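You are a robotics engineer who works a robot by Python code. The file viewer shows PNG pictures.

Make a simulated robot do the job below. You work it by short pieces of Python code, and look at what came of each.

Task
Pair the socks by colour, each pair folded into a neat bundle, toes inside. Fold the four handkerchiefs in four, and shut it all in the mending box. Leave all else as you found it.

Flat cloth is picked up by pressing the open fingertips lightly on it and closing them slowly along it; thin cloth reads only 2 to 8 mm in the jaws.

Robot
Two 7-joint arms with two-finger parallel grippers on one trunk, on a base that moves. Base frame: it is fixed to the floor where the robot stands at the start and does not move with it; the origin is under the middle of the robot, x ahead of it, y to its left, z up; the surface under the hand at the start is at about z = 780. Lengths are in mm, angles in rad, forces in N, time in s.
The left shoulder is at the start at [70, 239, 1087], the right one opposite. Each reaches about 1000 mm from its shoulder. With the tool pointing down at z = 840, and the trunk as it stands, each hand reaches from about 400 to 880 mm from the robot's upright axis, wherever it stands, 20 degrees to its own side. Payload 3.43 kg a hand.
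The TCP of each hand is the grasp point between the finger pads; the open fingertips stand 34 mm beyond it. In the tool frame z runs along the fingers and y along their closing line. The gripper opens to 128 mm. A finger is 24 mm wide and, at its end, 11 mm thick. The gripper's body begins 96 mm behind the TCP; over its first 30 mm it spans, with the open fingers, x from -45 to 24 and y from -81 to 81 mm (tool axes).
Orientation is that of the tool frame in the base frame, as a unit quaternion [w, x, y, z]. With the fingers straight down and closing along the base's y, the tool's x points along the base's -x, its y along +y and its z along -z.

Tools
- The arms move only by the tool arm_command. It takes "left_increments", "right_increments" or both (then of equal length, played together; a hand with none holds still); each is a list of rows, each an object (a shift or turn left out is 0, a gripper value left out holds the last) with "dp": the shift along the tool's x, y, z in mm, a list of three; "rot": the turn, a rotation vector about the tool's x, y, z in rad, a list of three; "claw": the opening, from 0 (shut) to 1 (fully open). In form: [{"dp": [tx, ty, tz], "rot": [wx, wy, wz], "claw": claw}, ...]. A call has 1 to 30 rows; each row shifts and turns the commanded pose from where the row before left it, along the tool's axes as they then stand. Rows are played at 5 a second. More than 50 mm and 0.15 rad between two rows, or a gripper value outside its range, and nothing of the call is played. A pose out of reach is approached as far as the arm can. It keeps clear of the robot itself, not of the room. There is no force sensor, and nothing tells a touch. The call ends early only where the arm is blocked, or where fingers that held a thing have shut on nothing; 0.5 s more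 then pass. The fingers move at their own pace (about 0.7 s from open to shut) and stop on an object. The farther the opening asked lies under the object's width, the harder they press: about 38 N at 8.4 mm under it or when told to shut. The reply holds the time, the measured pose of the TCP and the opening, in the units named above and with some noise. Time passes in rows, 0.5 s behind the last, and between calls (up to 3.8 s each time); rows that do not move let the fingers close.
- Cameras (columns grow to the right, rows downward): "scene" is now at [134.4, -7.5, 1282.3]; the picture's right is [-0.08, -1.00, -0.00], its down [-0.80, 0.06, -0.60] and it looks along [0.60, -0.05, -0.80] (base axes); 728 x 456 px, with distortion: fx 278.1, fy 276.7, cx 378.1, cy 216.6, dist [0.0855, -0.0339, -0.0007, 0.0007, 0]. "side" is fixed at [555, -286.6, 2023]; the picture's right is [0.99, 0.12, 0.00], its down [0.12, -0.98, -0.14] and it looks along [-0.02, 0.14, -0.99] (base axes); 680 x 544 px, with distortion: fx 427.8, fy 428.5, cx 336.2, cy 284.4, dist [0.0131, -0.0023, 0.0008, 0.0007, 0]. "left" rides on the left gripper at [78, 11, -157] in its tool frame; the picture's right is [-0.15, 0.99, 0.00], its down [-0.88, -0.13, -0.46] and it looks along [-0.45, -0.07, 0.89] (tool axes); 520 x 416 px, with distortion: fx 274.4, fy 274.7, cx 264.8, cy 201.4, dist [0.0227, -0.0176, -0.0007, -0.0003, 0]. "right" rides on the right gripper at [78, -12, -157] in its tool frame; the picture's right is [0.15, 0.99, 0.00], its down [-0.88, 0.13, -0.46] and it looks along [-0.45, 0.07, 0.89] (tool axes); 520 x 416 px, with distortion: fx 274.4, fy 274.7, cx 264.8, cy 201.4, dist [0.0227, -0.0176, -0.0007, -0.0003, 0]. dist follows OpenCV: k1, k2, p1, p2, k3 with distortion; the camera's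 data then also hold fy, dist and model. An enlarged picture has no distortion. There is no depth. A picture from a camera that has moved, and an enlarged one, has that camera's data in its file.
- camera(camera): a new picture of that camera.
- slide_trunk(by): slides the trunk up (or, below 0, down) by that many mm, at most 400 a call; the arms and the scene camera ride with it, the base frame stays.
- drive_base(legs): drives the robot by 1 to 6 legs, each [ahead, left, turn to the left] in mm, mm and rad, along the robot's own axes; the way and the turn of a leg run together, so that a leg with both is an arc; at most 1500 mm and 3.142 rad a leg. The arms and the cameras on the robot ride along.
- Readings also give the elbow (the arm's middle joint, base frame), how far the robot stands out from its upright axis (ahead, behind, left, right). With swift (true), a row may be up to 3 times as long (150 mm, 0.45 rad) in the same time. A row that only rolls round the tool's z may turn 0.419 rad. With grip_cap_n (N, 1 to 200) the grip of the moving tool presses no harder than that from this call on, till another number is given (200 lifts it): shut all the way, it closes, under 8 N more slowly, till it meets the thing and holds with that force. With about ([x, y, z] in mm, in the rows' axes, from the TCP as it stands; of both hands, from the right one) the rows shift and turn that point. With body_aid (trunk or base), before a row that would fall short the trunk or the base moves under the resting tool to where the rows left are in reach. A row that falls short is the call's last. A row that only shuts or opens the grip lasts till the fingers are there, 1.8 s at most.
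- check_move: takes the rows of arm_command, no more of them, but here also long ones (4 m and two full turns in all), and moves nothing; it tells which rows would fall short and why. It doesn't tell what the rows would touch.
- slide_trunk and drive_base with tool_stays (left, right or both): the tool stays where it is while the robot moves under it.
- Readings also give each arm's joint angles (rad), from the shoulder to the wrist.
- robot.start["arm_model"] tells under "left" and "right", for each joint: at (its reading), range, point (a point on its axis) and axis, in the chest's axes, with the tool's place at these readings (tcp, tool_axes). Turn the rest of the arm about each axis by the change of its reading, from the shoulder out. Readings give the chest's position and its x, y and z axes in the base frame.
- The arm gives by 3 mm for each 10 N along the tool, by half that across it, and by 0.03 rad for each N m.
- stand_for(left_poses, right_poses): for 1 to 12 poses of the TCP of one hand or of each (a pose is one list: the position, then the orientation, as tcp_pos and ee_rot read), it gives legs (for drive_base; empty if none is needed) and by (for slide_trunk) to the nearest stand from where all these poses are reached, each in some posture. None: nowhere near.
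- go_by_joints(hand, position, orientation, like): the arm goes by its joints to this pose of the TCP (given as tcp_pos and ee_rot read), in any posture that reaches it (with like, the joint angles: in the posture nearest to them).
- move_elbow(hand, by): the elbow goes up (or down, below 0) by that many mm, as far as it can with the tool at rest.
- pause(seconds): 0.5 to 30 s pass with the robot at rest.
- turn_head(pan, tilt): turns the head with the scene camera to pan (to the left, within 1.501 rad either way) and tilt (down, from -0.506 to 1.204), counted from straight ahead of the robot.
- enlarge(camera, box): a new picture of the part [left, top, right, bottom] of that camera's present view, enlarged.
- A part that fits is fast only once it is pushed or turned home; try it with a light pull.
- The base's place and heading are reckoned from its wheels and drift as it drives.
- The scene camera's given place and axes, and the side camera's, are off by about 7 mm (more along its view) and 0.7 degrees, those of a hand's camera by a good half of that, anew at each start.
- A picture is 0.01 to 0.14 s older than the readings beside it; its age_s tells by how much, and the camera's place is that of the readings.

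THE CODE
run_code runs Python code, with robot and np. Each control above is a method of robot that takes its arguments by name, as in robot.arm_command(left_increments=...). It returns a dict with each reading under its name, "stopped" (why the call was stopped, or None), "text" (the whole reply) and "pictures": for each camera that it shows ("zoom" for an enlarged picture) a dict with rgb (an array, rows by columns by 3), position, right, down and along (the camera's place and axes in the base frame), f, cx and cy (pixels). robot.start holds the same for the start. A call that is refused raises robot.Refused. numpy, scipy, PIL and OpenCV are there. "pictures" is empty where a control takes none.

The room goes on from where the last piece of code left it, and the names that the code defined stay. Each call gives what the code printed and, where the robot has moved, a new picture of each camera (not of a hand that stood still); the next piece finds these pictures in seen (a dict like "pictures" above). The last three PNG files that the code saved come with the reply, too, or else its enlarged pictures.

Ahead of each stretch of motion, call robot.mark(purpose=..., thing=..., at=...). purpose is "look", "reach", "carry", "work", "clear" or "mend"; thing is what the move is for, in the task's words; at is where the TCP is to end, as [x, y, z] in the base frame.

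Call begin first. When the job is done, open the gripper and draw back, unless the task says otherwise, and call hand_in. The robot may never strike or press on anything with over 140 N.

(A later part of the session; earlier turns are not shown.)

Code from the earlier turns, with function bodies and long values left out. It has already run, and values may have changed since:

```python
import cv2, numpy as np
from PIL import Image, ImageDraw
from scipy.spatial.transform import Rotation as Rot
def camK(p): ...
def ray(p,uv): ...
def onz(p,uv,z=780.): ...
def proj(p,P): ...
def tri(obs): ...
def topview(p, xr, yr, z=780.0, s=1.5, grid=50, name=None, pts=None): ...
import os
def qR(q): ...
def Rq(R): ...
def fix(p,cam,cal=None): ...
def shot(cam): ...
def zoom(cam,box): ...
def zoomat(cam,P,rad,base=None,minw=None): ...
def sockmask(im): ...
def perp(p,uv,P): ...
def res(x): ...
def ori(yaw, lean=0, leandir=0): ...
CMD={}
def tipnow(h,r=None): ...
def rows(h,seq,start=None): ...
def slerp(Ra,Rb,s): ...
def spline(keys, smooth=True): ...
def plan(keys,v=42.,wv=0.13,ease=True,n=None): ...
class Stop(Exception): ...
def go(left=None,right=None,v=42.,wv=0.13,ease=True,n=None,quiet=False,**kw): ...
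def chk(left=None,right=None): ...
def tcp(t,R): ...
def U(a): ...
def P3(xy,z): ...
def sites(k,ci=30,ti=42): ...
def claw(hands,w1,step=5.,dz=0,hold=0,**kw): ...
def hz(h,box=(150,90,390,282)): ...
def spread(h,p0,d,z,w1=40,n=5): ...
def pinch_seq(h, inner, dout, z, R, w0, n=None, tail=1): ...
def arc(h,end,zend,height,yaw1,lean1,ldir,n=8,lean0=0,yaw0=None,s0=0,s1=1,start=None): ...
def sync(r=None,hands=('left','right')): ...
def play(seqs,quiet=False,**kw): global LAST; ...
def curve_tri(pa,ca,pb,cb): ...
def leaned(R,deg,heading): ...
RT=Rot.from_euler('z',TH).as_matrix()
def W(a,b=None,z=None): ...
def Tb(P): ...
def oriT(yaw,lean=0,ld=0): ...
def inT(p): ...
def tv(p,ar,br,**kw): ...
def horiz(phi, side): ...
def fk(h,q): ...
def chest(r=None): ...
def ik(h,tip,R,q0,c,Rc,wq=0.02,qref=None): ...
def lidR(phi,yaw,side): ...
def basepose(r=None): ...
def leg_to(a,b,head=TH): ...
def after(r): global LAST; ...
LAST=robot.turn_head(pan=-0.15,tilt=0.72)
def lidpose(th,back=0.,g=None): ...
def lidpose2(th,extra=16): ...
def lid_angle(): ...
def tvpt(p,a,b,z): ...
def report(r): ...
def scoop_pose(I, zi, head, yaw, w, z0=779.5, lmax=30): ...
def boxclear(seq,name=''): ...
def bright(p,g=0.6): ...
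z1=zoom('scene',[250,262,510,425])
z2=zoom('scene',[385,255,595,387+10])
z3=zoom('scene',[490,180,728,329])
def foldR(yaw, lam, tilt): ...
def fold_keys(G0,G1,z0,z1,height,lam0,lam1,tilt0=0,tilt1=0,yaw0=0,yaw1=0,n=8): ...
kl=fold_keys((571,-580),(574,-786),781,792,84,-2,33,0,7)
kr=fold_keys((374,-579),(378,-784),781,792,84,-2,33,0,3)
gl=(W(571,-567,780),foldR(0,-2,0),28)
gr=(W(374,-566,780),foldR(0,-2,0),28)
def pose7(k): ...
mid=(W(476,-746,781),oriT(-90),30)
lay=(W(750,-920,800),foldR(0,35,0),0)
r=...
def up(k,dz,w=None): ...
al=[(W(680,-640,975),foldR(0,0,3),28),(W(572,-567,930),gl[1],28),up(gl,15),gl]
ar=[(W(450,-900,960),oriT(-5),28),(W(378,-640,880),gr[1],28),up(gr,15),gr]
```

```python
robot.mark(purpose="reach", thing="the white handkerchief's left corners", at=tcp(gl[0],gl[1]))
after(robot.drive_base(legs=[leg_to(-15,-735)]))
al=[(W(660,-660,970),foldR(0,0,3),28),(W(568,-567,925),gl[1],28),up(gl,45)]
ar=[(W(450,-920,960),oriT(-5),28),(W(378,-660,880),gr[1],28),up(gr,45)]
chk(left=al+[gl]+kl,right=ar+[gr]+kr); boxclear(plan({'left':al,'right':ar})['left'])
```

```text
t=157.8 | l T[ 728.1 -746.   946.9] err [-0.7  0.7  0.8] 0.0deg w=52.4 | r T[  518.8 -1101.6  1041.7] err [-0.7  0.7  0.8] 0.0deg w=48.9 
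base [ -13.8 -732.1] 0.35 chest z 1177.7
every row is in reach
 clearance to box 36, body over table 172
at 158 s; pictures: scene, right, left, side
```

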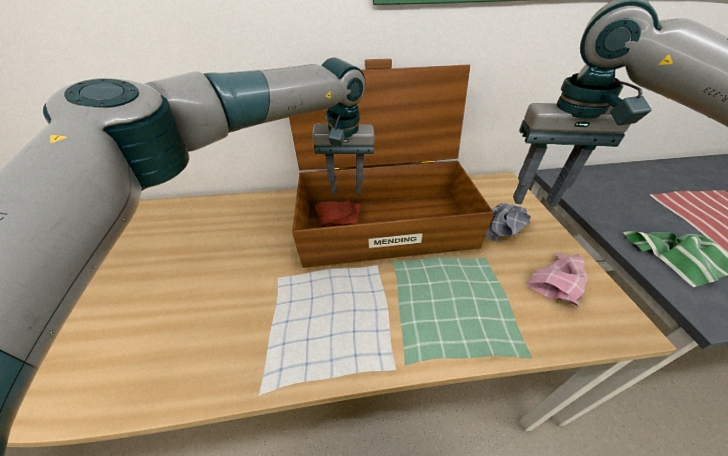

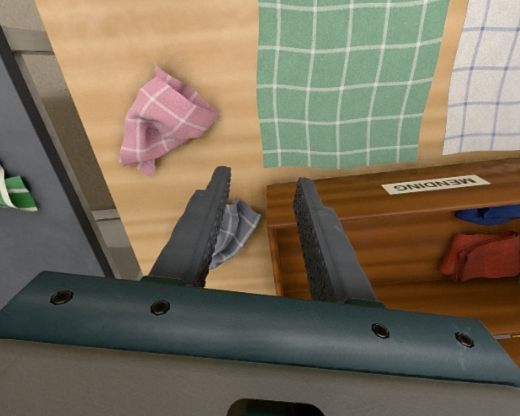

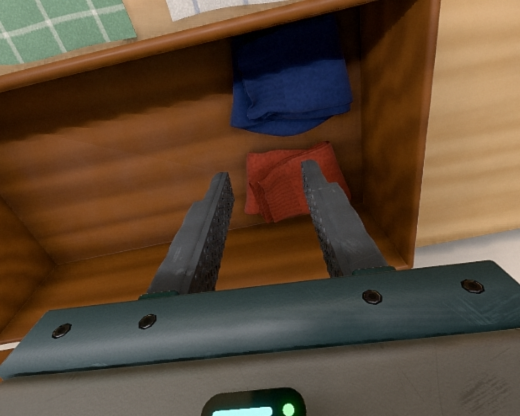

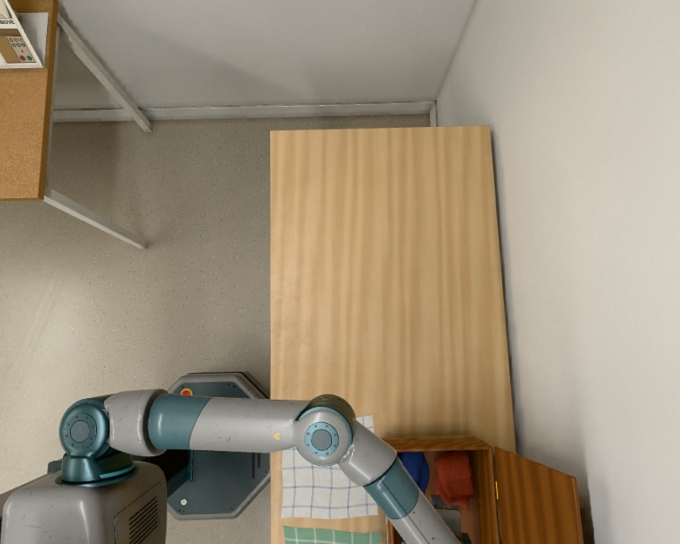

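```python
PK1=zoom('right',[100,55,250,175]); PK2=zoom('scene',[500,240,622,316]); GR2=zoom('scene',[455,185,577,261])
z1=zoom('scene',[240,255,470,399]); tv(z1,(300,640),(-860,-520),z=781,s=2.0,grid=20,name='a.png')
r=go(left=al,right=ar)
lc=shot('left'); rc=shot('right')
A=tv(lc,(500,640),(-640,-500),z=781,s=3,grid=20,name='b1.png',pts=[(571,-567)]); B=tv(rc,(310,450),(-640,-500),z=781,s=3,grid=20,name='b2.png',pts=[(374,-566)])
Image.fromarray(np.hstack([np.array(Image.open('b1.png')),np.array(Image.open('b2.png'))])).save('b.png')
Image.fromarray(np.hstack([PK1['rgb'][:416],PK2['rgb'][:416]])).save('c.png'); Image.open('a.png').save('a.png')
```

```text
t=162.5 | l T[ 570.7 -566.3  825. ] err [-0.3  0.7  0. ] 0.2deg w=28.1 | r T[ 374.4 -565.   824.6] err [ 0.4  1.  -0.4] 0.2deg w=27.9
at 163 s; pictures: scene, right, left, side, b.png, c.png, a.png
```

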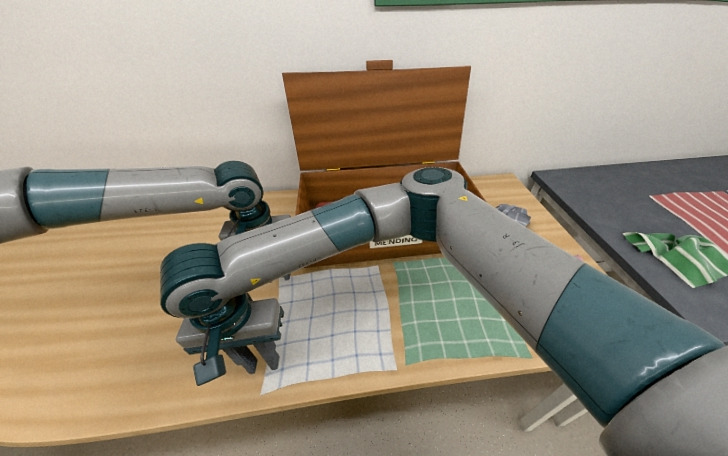

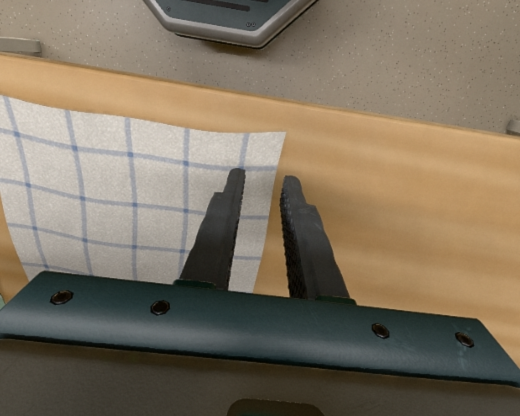

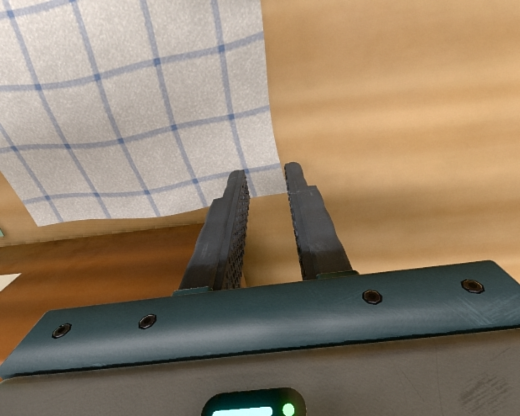

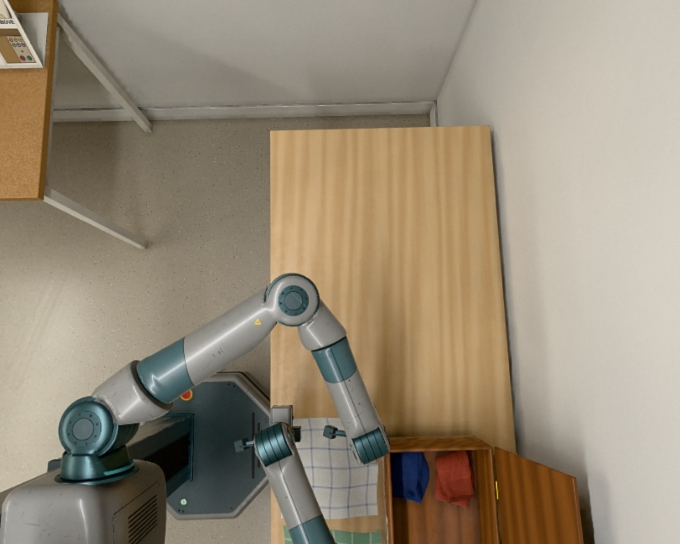

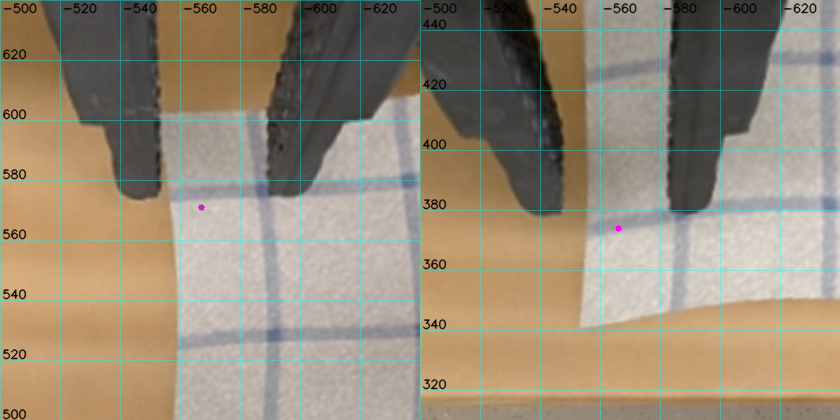

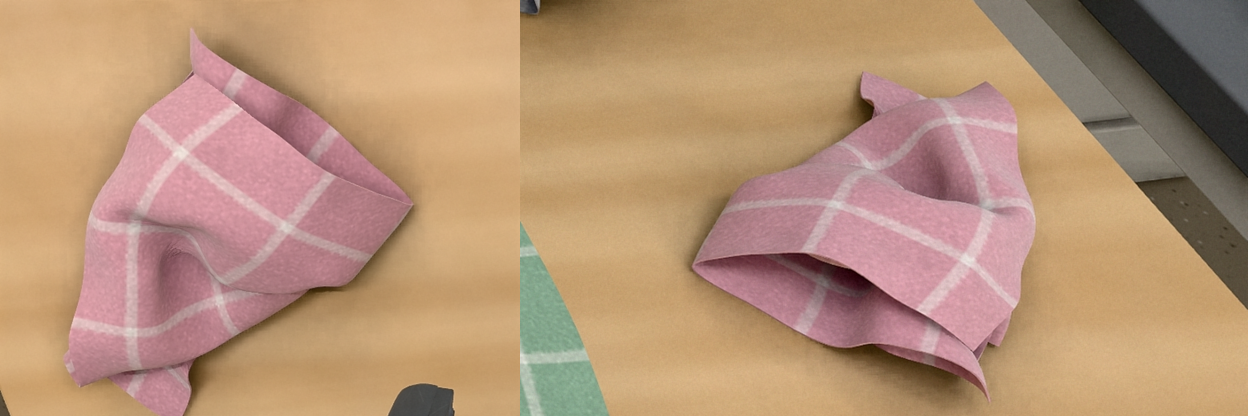

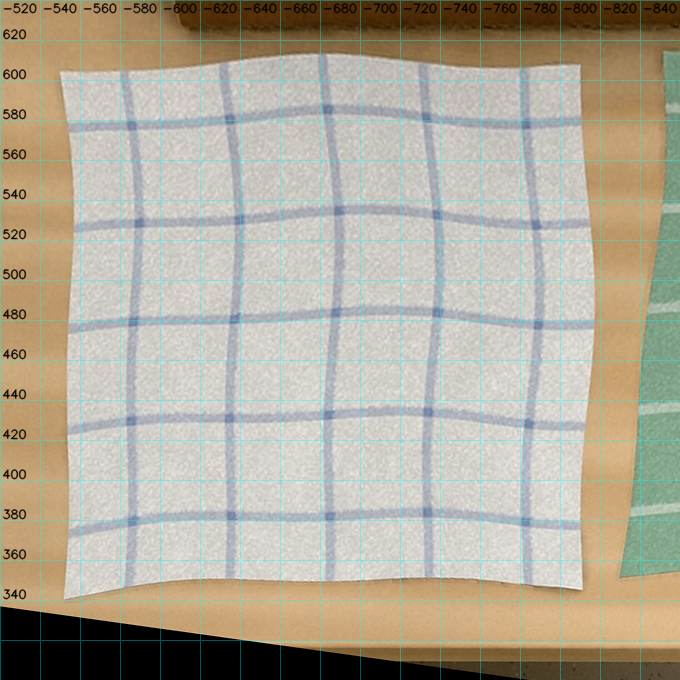

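```python
def pinchT(inner,head,z,R,w0,step=4.5):
    # table coords; head: from the outer to the inner finger
    n=int(np.ceil((w0-4)/step)); s=[]
    for i in range(n):
        w=w0+(4-w0)*(i+1)/n; s.append((W(P3(np.array(inner)-U(head)*w/2,z)),R,w))
    return s+[(s[-1][0],R,0)]
Rg=foldR(0,-2,0)
r=go(left=[(W(571,-568.5,788),Rg,28),(W(571,-568.5,779),Rg,28)],right=[(W(374,-568.5,788),Rg,28),(W(374,-568.5,779.4),Rg,28)],v=14)
r=play({'left':pinchT((571,-582.5),-90,779,Rg,28),'right':pinchT((374,-582.5),-90,779.4,Rg,28)})
a=hz('left',(180,100,360,244)); b=hz('right',(180,100,360,244))
```

```text
t=163.9 | l T[ 570.6 -568.3  781.3] err [-0.4  0.2  2.3] 0.1deg w=28.3 | r T[ 374.2 -567.5  782.1] err [0.2 1.  2.7] 0.1deg w=27.7 
t=166.0 | l T[ 570.7 -579.8  781. ] err [-0.3  0.7  2. ] 0.4deg w=0.0 | r T[ 373.9 -578.4  781.7] err [-0.1  2.1  2.3] 0.3deg w=0.0
at 166 s; pictures: scene, right, left, side, 311_zoom.png, 312_zoom.png
```

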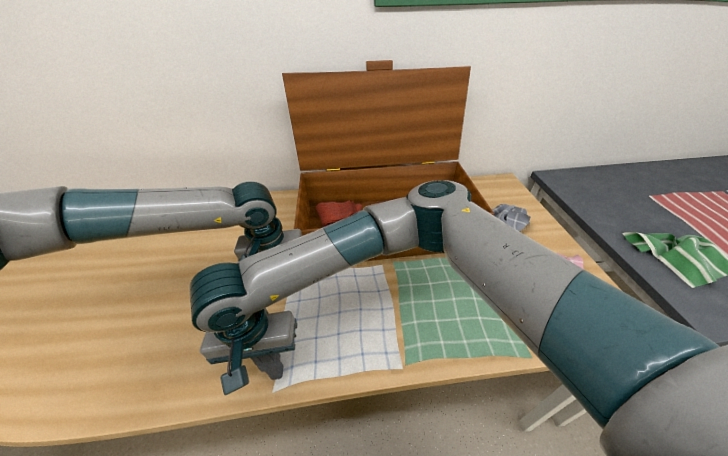

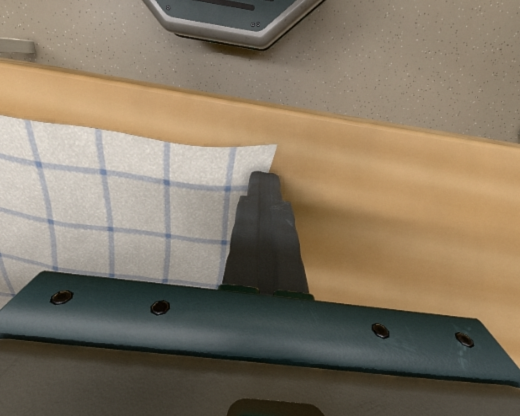

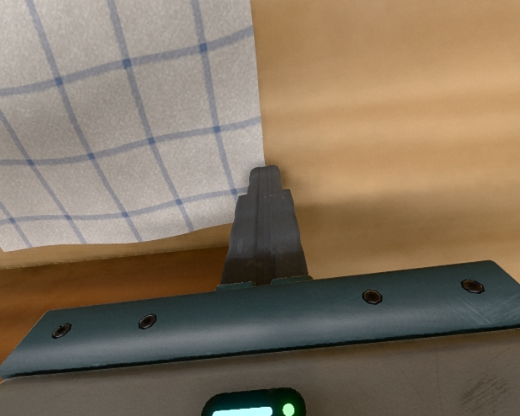

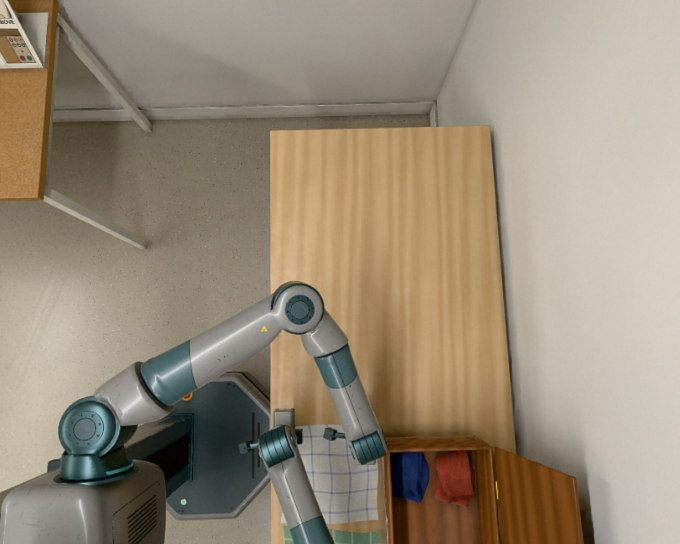

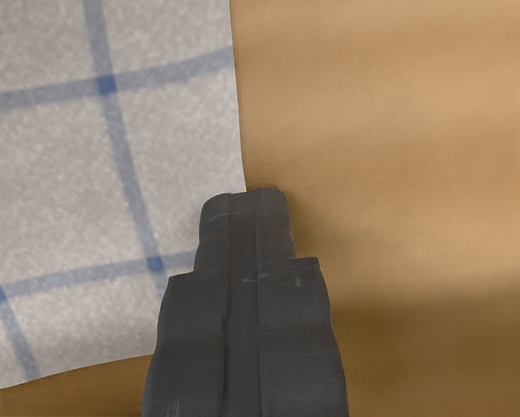

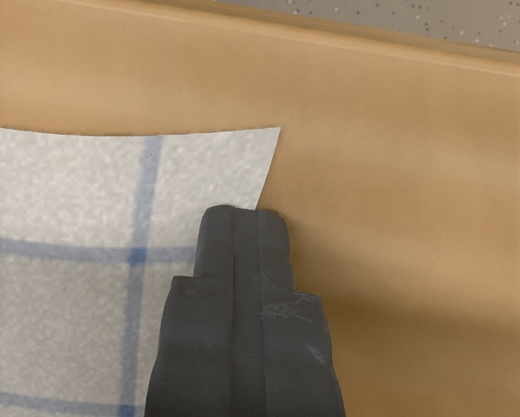

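```python
Rg=foldR(0,0,0)
robot.mark(purpose="mend", thing="the white handkerchief's left corners", at=tcp(W(571,-600,780),Rg))
r=play({'left':[(W(571,-580,786),Rg,0),(W(571,-590,790),Rg,18),(W(571,-600,790),Rg,30),(W(571,-600,788),Rg,30)],'right':[(W(374,-580,786),Rg,0),(W(374,-590,790),Rg,18),(W(374,-599,790),Rg,30),(W(374,-599,788),Rg,30)]})
lc=shot('left'); rc=shot('right')
A=tv(lc,(500,640),(-660,-520),z=781,s=3,grid=20,name='b1.png',pts=[(571,-600)]); B=tv(rc,(310,450),(-660,-520),z=781,s=3,grid=20,name='b2.png',pts=[(374,-599)])
Image.fromarray(np.hstack([np.array(Image.open('b1.png')),np.array(Image.open('b2.png'))])).save('b.png')
z1=zoom('scene',[270,255,500,399]); tv(z1,(300,640),(-900,-560),z=781,s=2.0,grid=20,name='a.png')
```

```text
t=167.9 | l T[ 570.3 -599.5  788.3] err [-0.7  0.5  0.3] 0.2deg w=30.0 | r T[ 374.6 -597.7  787.9] err [ 0.6  1.3 -0.1] 0.2deg w=30.0
at 168 s; pictures: scene, right, left, side, b2.png, b.png, a.png
```

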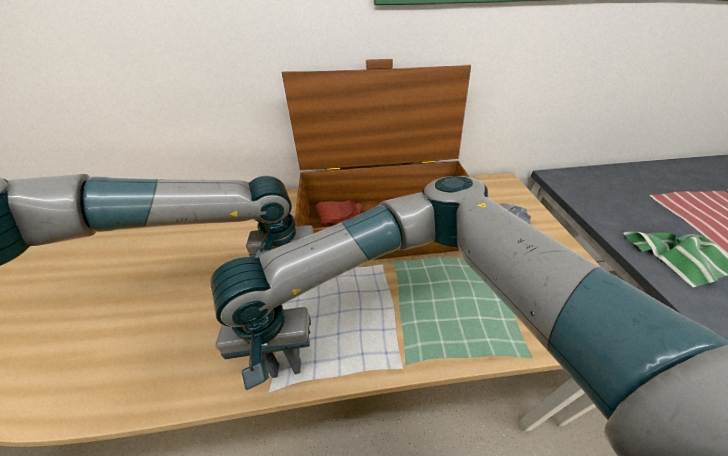

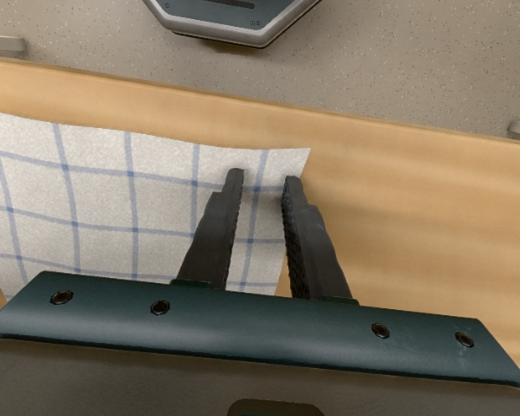

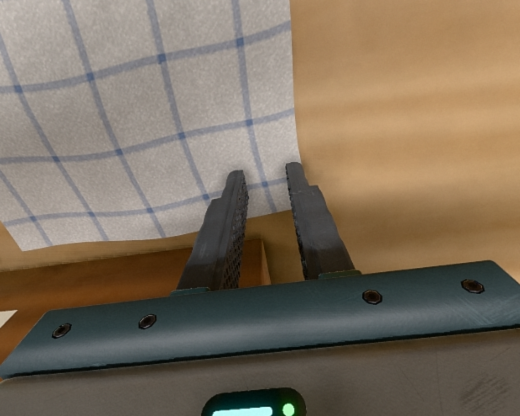

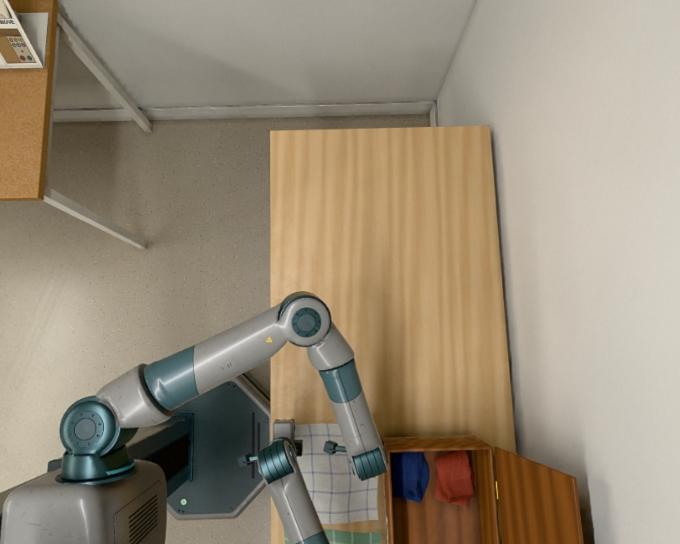

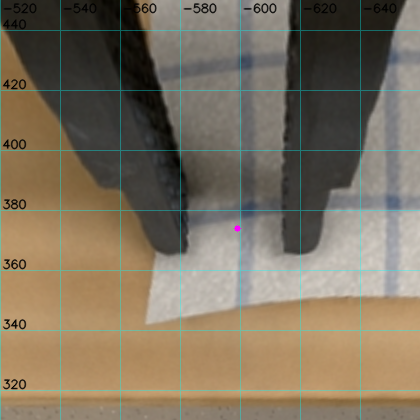

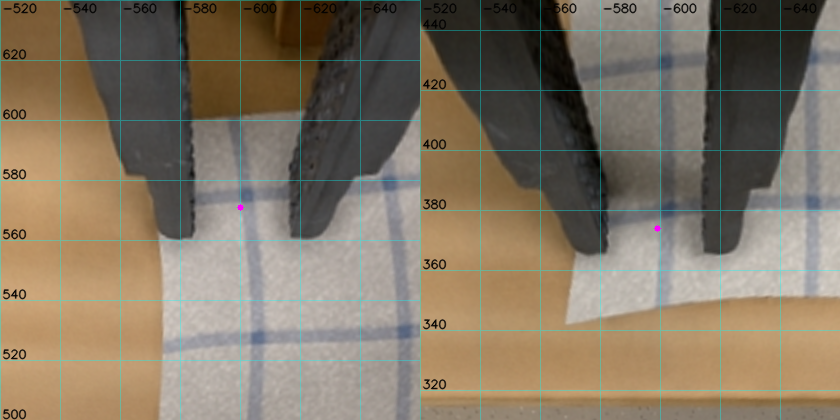

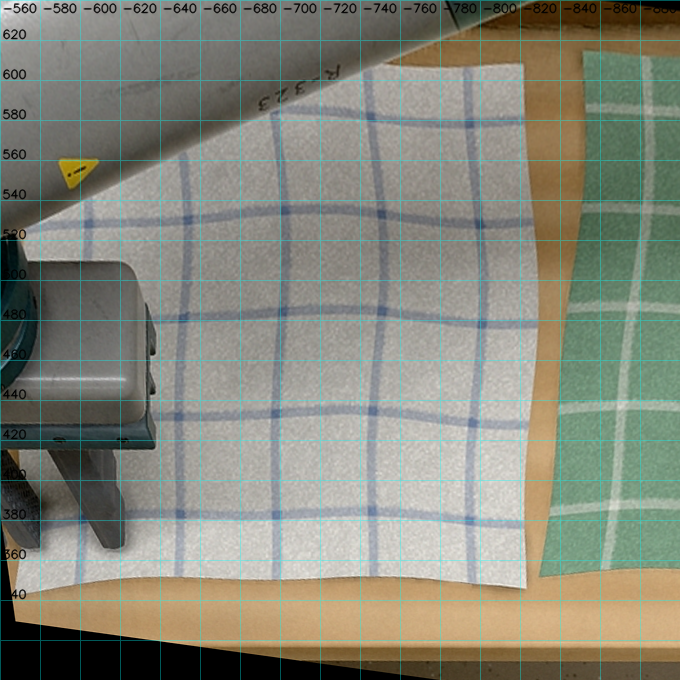

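```python
r=go(left=[(W(571,-594.5,785),Rg,30),(W(571,-594.5,779),Rg,30)],right=[(W(374,-593.5,785),Rg,30),(W(374,-593.5,779.4),Rg,30)],v=8)
r=play({'left':pinchT((571,-609.5),-90,779,Rg,30),'right':pinchT((374,-608.5),-90,779.4,Rg,30)})
a=hz('left',(180,100,360,244)); b=hz('right',(180,100,360,244))
```

```text
t=168.9 | l T[ 570.4 -593.8  781. ] err [-0.6  0.7  2. ] 0.2deg w=30.0 | r T[ 373.6 -592.7  781.8] err [-0.4  0.8  2.4] 0.0deg w=29.8 
t=171.0 | l T[ 570.3 -607.1  781. ] err [-0.7  0.4  2. ] 0.3deg w=2.0 | r T[ 374.2 -605.4  781.9] err [0.2 1.1 2.5] 0.2deg w=1.3
at 171 s; pictures: scene, right, left, side, 321_zoom.png, 322_zoom.png
```

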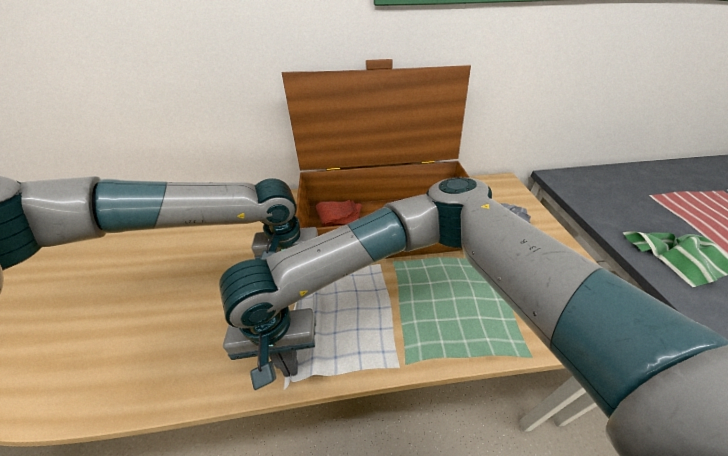

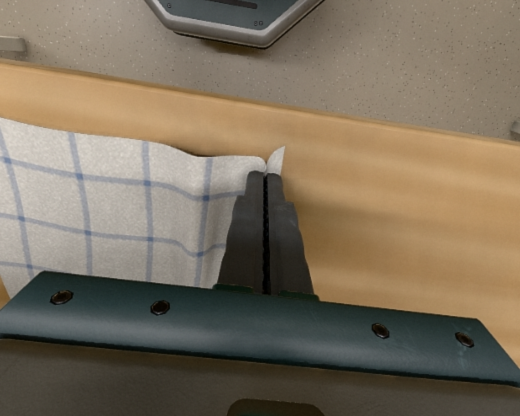

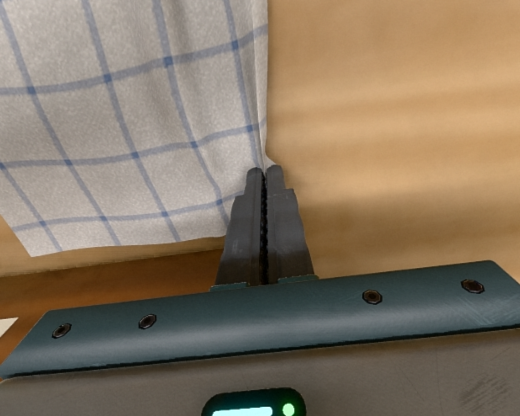

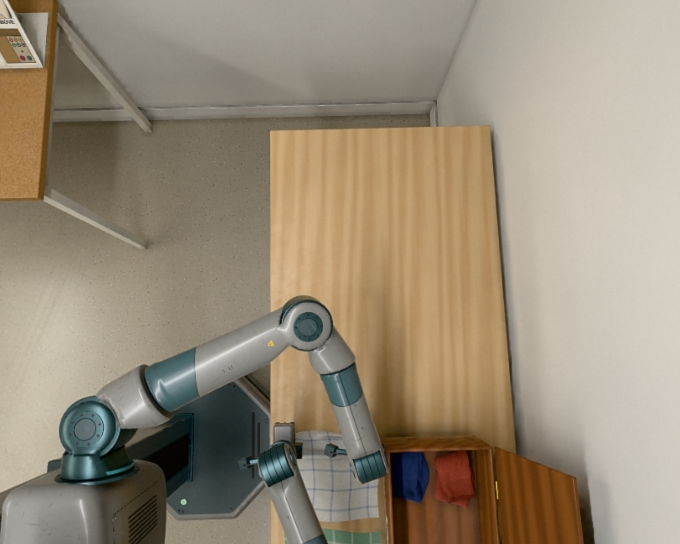

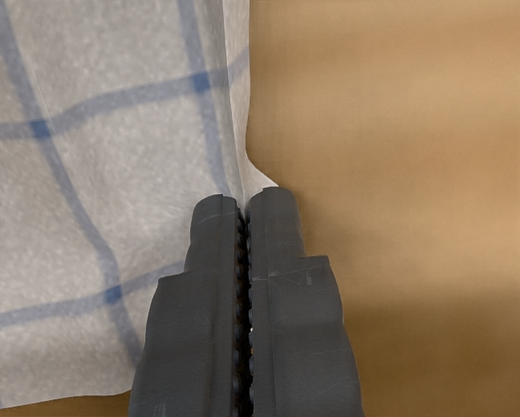

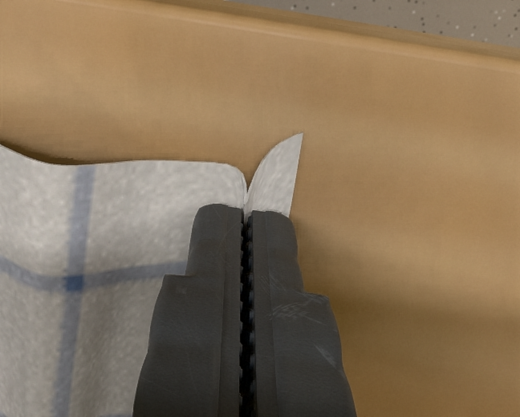

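```python
kl=fold_keys((571,-607.5),(576,-786),781,796,72,0,33,0,7); kr=fold_keys((374,-606.5),(378,-786),781,796,72,0,33,0,3)
boxclear(kl)
robot.mark(purpose="work", thing="fold the white handkerchief in half", at=tcp(kl[-1][0],kl[-1][1]))
r=go(left=kl,right=kr,v=26,wv=0.1)
z1=zoom('scene',[270,255,500,399]); tv(z1,(300,640),(-900,-560),z=782,s=2.0,grid=20,name='a.png'); Image.fromarray(z1['rgb']).save('b.png')
```

```text
clearance to box 10, body over table 78
t=174.9 | l T[ 575.8 -785.2  796.2] err [-0.2  0.8  0.2] 0.2deg w=2.0 | r T[ 378.3 -785.3  796.4] err [0.3 0.7 0.4] 0.5deg w=1.3
at 175 s; pictures: scene, right, left, side, a.png, b.png
```

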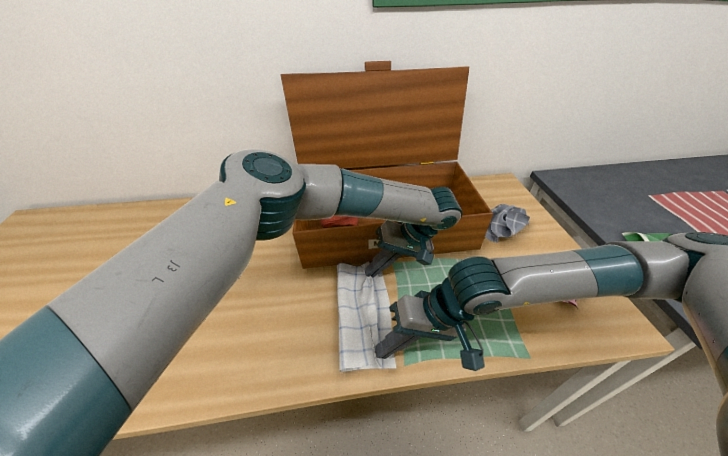

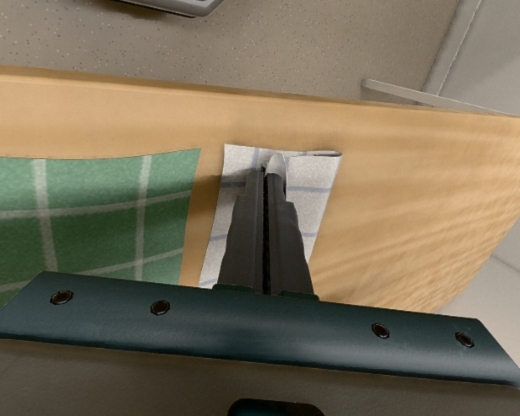

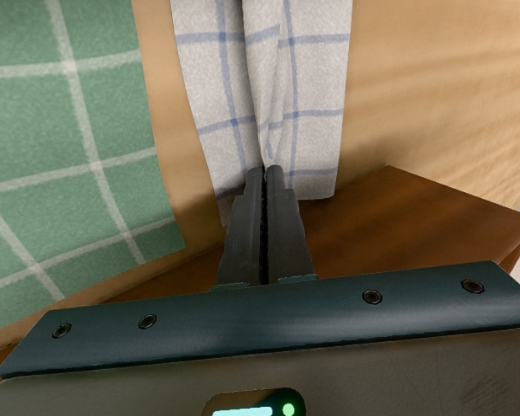

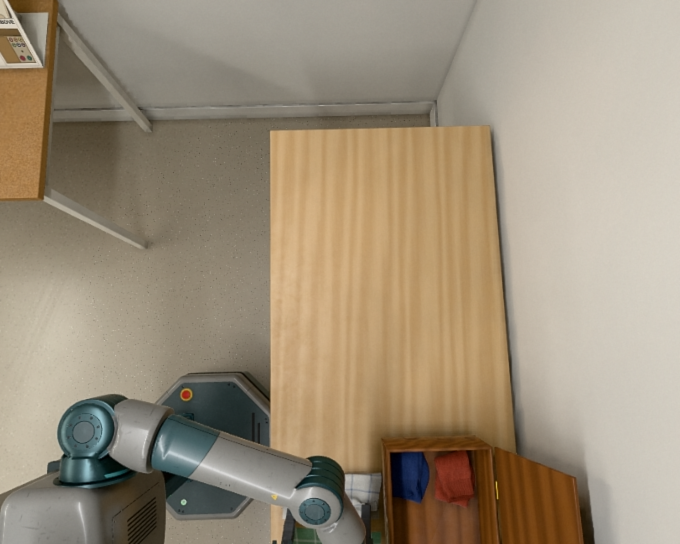

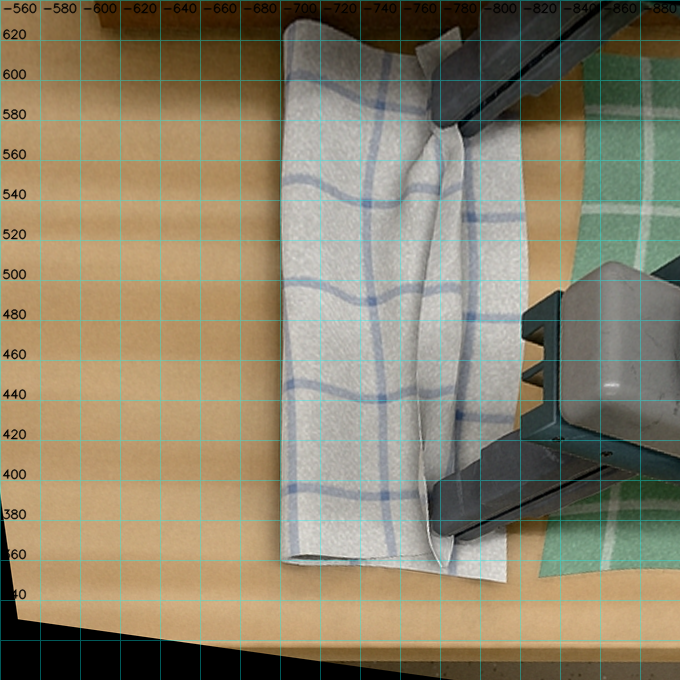

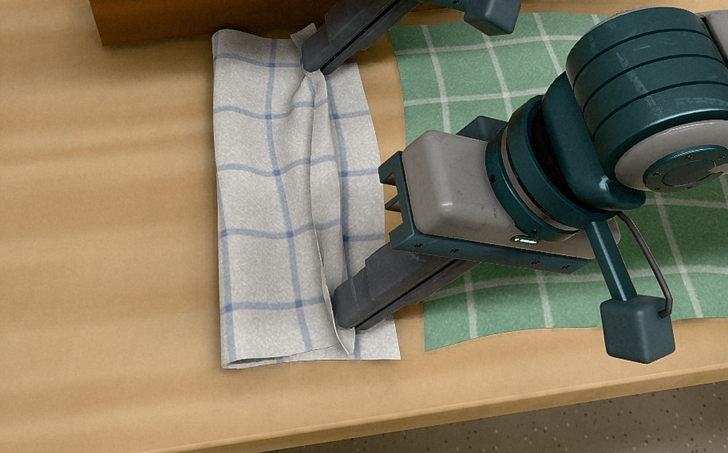

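```python
Rl=CMD['left'][1]; Rr=CMD['right'][1]
robot.mark(purpose="clear", thing="the white handkerchief", at=tcp(W(570,-830,860),Rl))
def rel(a,b,R): return [(W(a,b+3,795),R,0),(W(a,b,790),R,0),(W(a,b-1,792),R,12),(W(a,b-3,795),R,22)]
play({'left':rel(576,-778,Rl),'right':rel(377,-776,Rr)},quiet=True)
kl=[(W(575,-812,806),Rl,26),(W(566,-835,860),foldR(0,24,7),28)]; kr=[(W(377,-810,806),Rr,26),(W(380,-840,860),foldR(0,24,3),28)]
boxclear(plan({'left':kl,'right':kr})['left'])
r=go(left=kl,right=kr,v=26,ease=False)
z1=zoom('scene',[270,255,500,399]); tv(z1,(300,640),(-900,-560),z=782,s=2.0,grid=20,name='a.png'); Image.fromarray(z1['rgb']).save('b.png')
```

```text
clearance to box 10, body over table 81
t=177.8 | l T[ 566.1 -834.7  859.8] err [ 0.1  0.3 -0.2] 0.2deg w=26.7 | r T[ 380.  -839.9  859.7] err [ 0.   0.1 -0.3] 0.2deg w=26.7
at 178 s; pictures: scene, right, left, side, a.png, b.png
```

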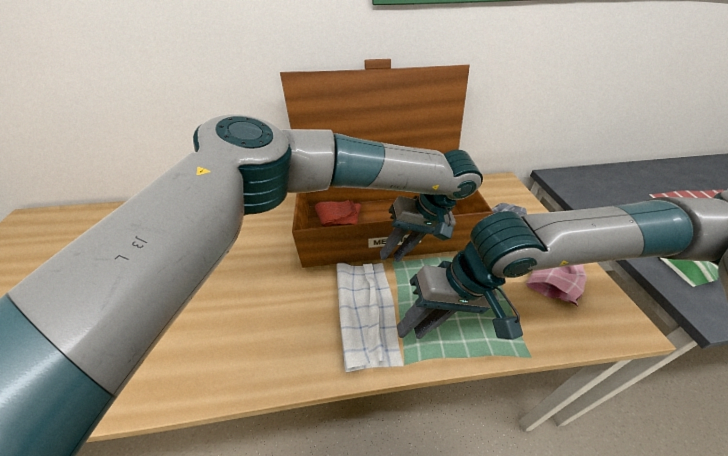

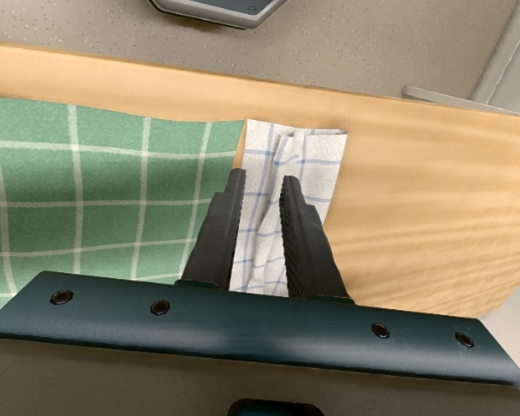

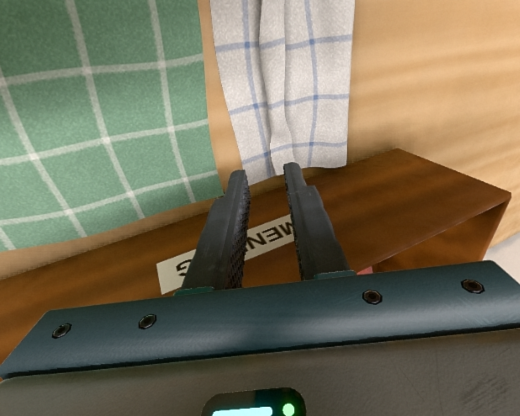

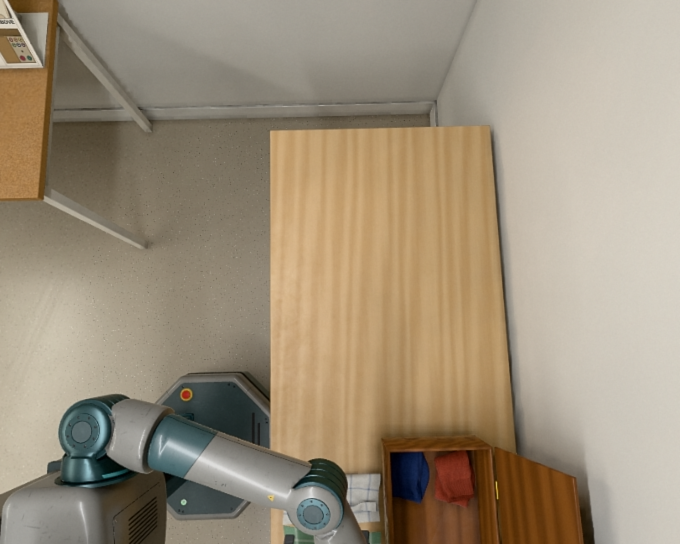

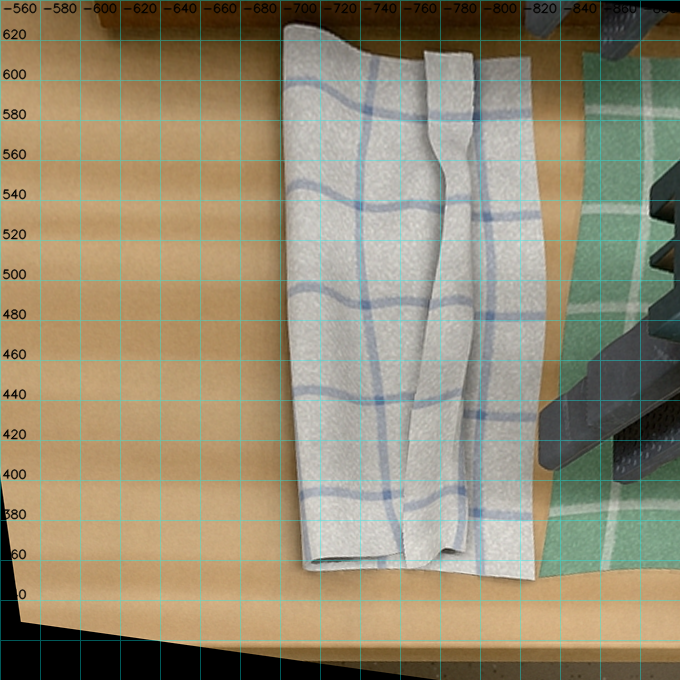

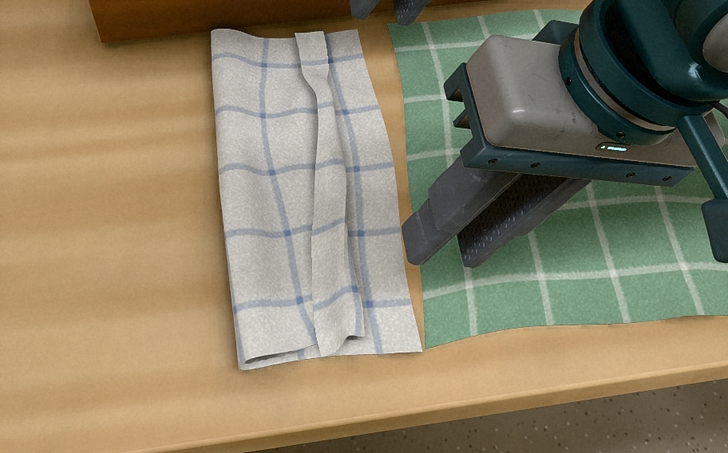

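```python
Rg=foldR(0,0,0)
robot.mark(purpose="mend", thing="the white handkerchief's turned-back edge", at=tcp(W(567,-825,784),Rg))
kl=[(W(565,-770,850),foldR(0,8,2),10),(W(567,-745,815),Rg,0),(W(567,-748,790),Rg,0),(W(567,-755,784),Rg,0)]
kr=[(W(386,-770,850),foldR(0,8,0),10),(W(388,-738,815),Rg,0),(W(388,-738,790),Rg,0),(W(388,-744,785),Rg,0)]
boxclear(plan({'left':kl,'right':kr})['left'])
r=go(left=kl,right=kr,v=30)
r=go(left=[(W(567,-790,784),Rg,0)],right=[(W(388,-786,785),Rg,0)],v=10,ease=False)
z1=zoom('scene',[290,255,470,368+8]); a=hz('left',(150,60,390,252)); b=hz('right',(150,80,390,272))
```

```text
clearance to box 11, body over table 134
t=180.5 | l T[ 566.9 -753.6  784.2] err [-0.1  1.4  0.2] 0.0deg w=0.0 | r T[ 387.8 -742.9  784.5] err [-0.2  1.1 -0.5] 0.2deg w=0.0 
t=182.0 | l T[ 566.7 -789.6  784.2] err [-0.3  0.4  0.2] 0.2deg w=0.0 | r T[ 387.9 -785.2  785.3] err [-0.1  0.8  0.3] 0.3deg w=0.0
at 182 s; pictures: scene, right, left, side, 333_zoom.png, 334_zoom.png, 335_zoom.png
```

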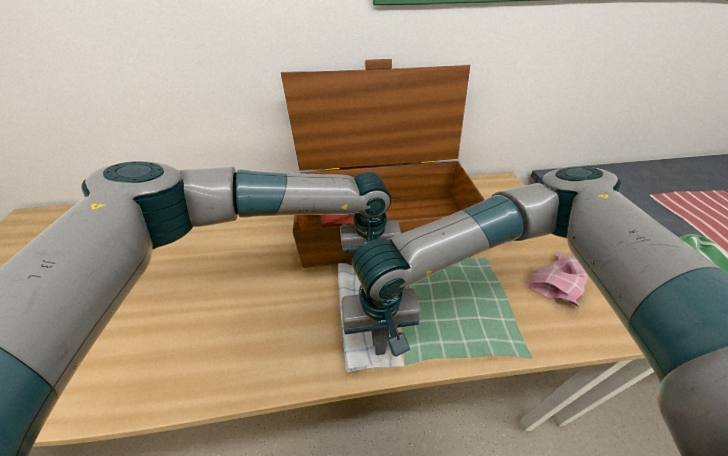

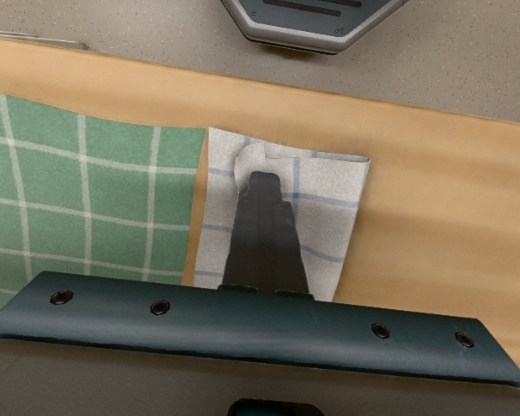

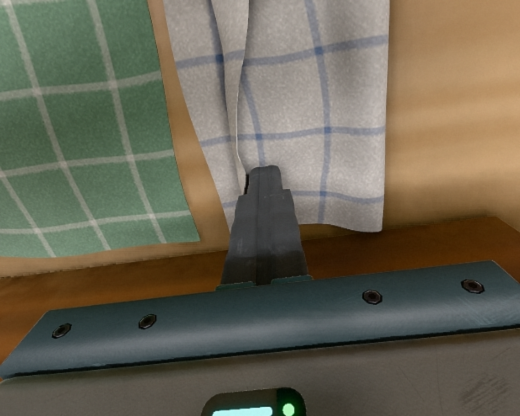

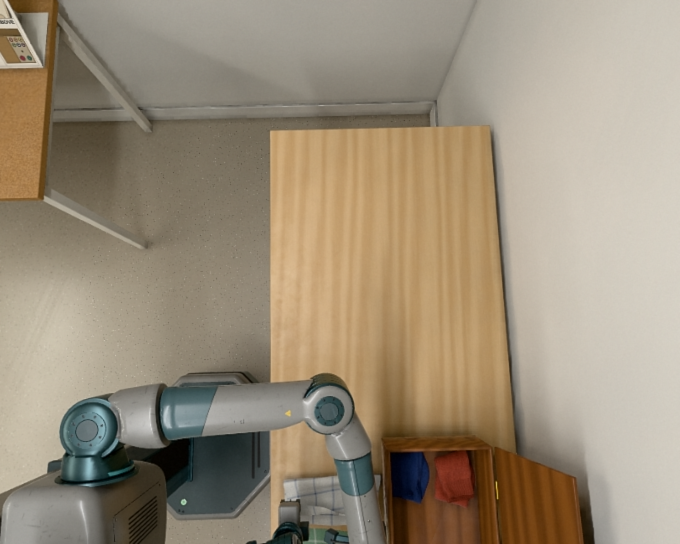

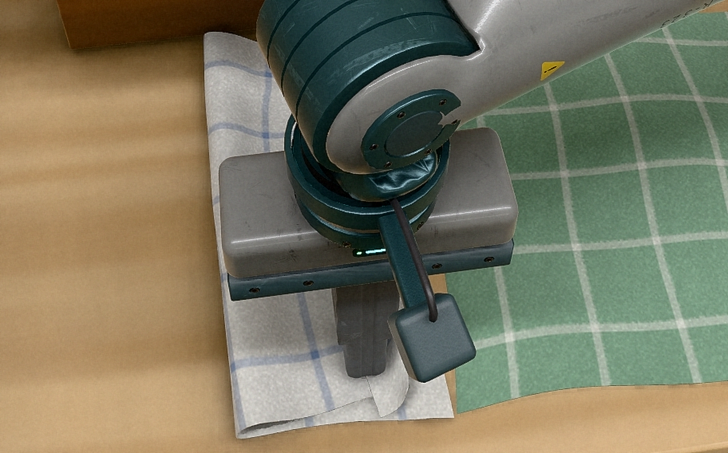

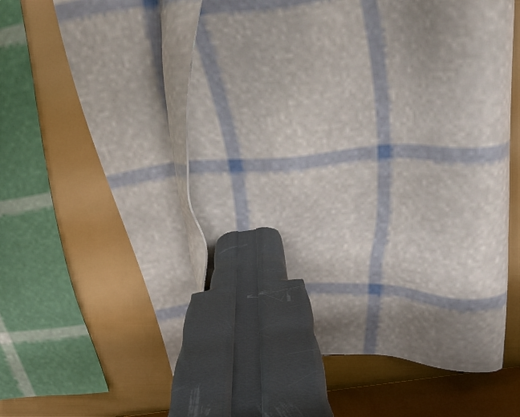

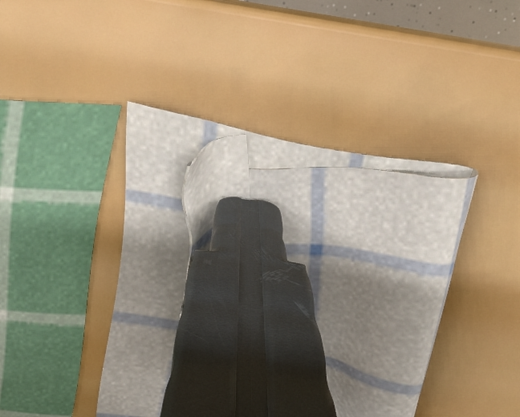

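```python
r=go(left=[(W(567,-828,784),Rg,0),(W(567,-838,790),Rg,0),(W(560,-845,830),Rg,0)],right=[(W(388,-830,784.6),Rg,0),(W(388,-842,790),Rg,0),(W(388,-870,830),Rg,0)],v=12,ease=False)
z1=zoom('scene',[290,255,470,368+8]); a=hz('left',(180,20,440,228)); b=hz('right',(200,80,460,288))
```

```text
t=185.2 | l T[ 560.1 -844.1  829.9] err [ 0.1  0.9 -0.1] 0.0deg w=0.0 | r T[ 388.3 -869.6  830. ] err [0.3 0.4 0. ] 0.2deg w=0.0
at 185 s; pictures: scene, right, left, side, 338_zoom.png, 339_zoom.png, 340_zoom.png
```

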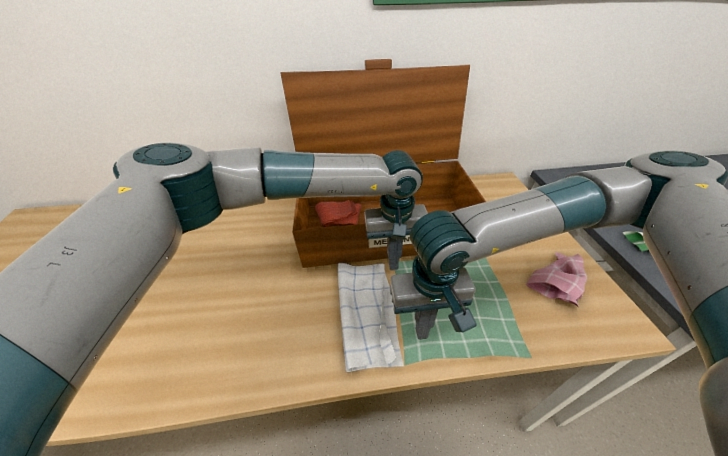

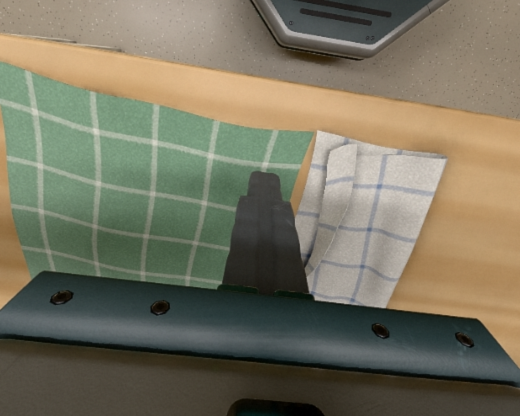

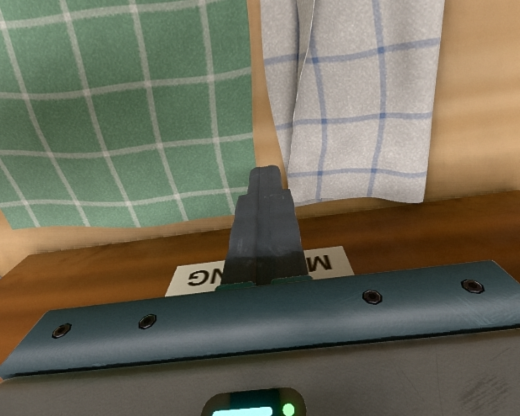

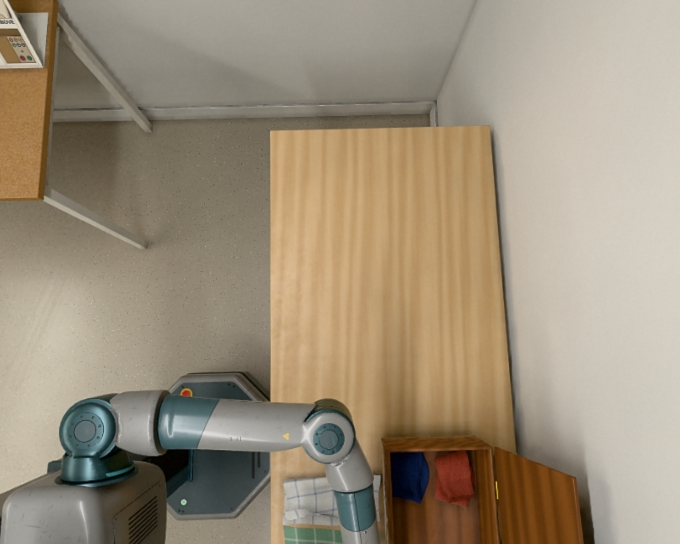

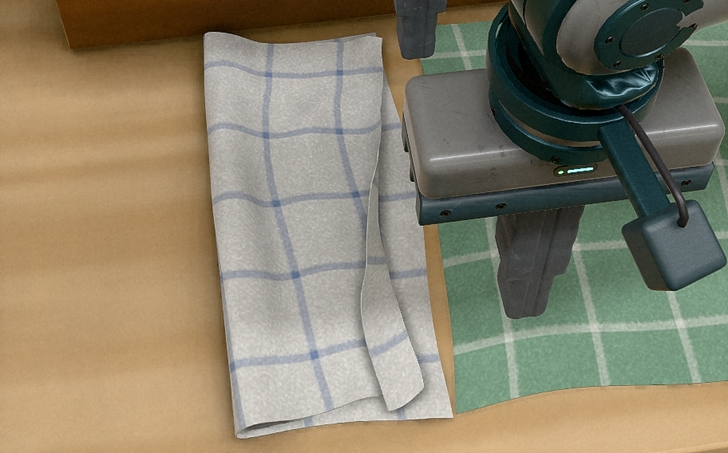

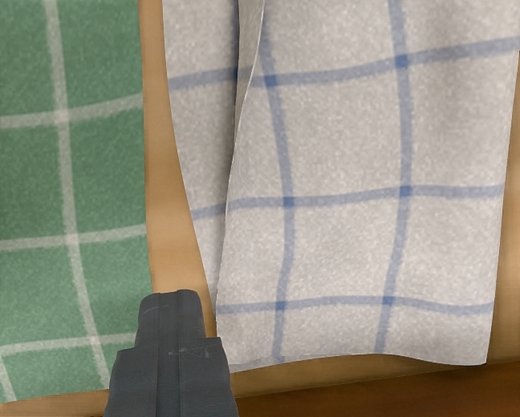

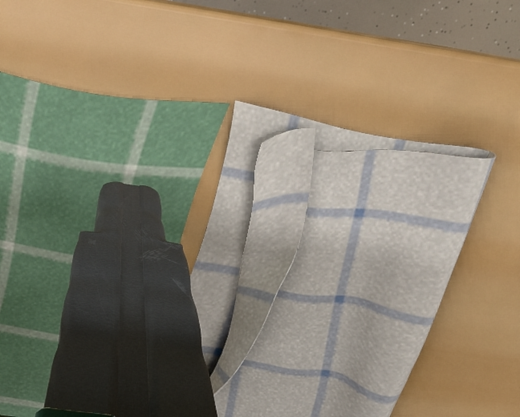

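```python
tv(z1,(320,640),(-870,-670),z=785,s=2.6,grid=20,name='a1.png'); tv(shot('right'),(320,640),(-870,-670),z=785,s=2.6,grid=20,name='a2.png');tv(shot('left'),(320,640),(-870,-670),z=785,s=2.6,grid=20,name='a3.png')
Image.fromarray(np.hstack([np.array(Image.open('a%d.png'%i)) for i in(1,2,3)])).save('a.png')
for f in('a1.png','a2.png','a3.png'): os.remove(f)
```

```text
at 185 s; pictures: a.png
```

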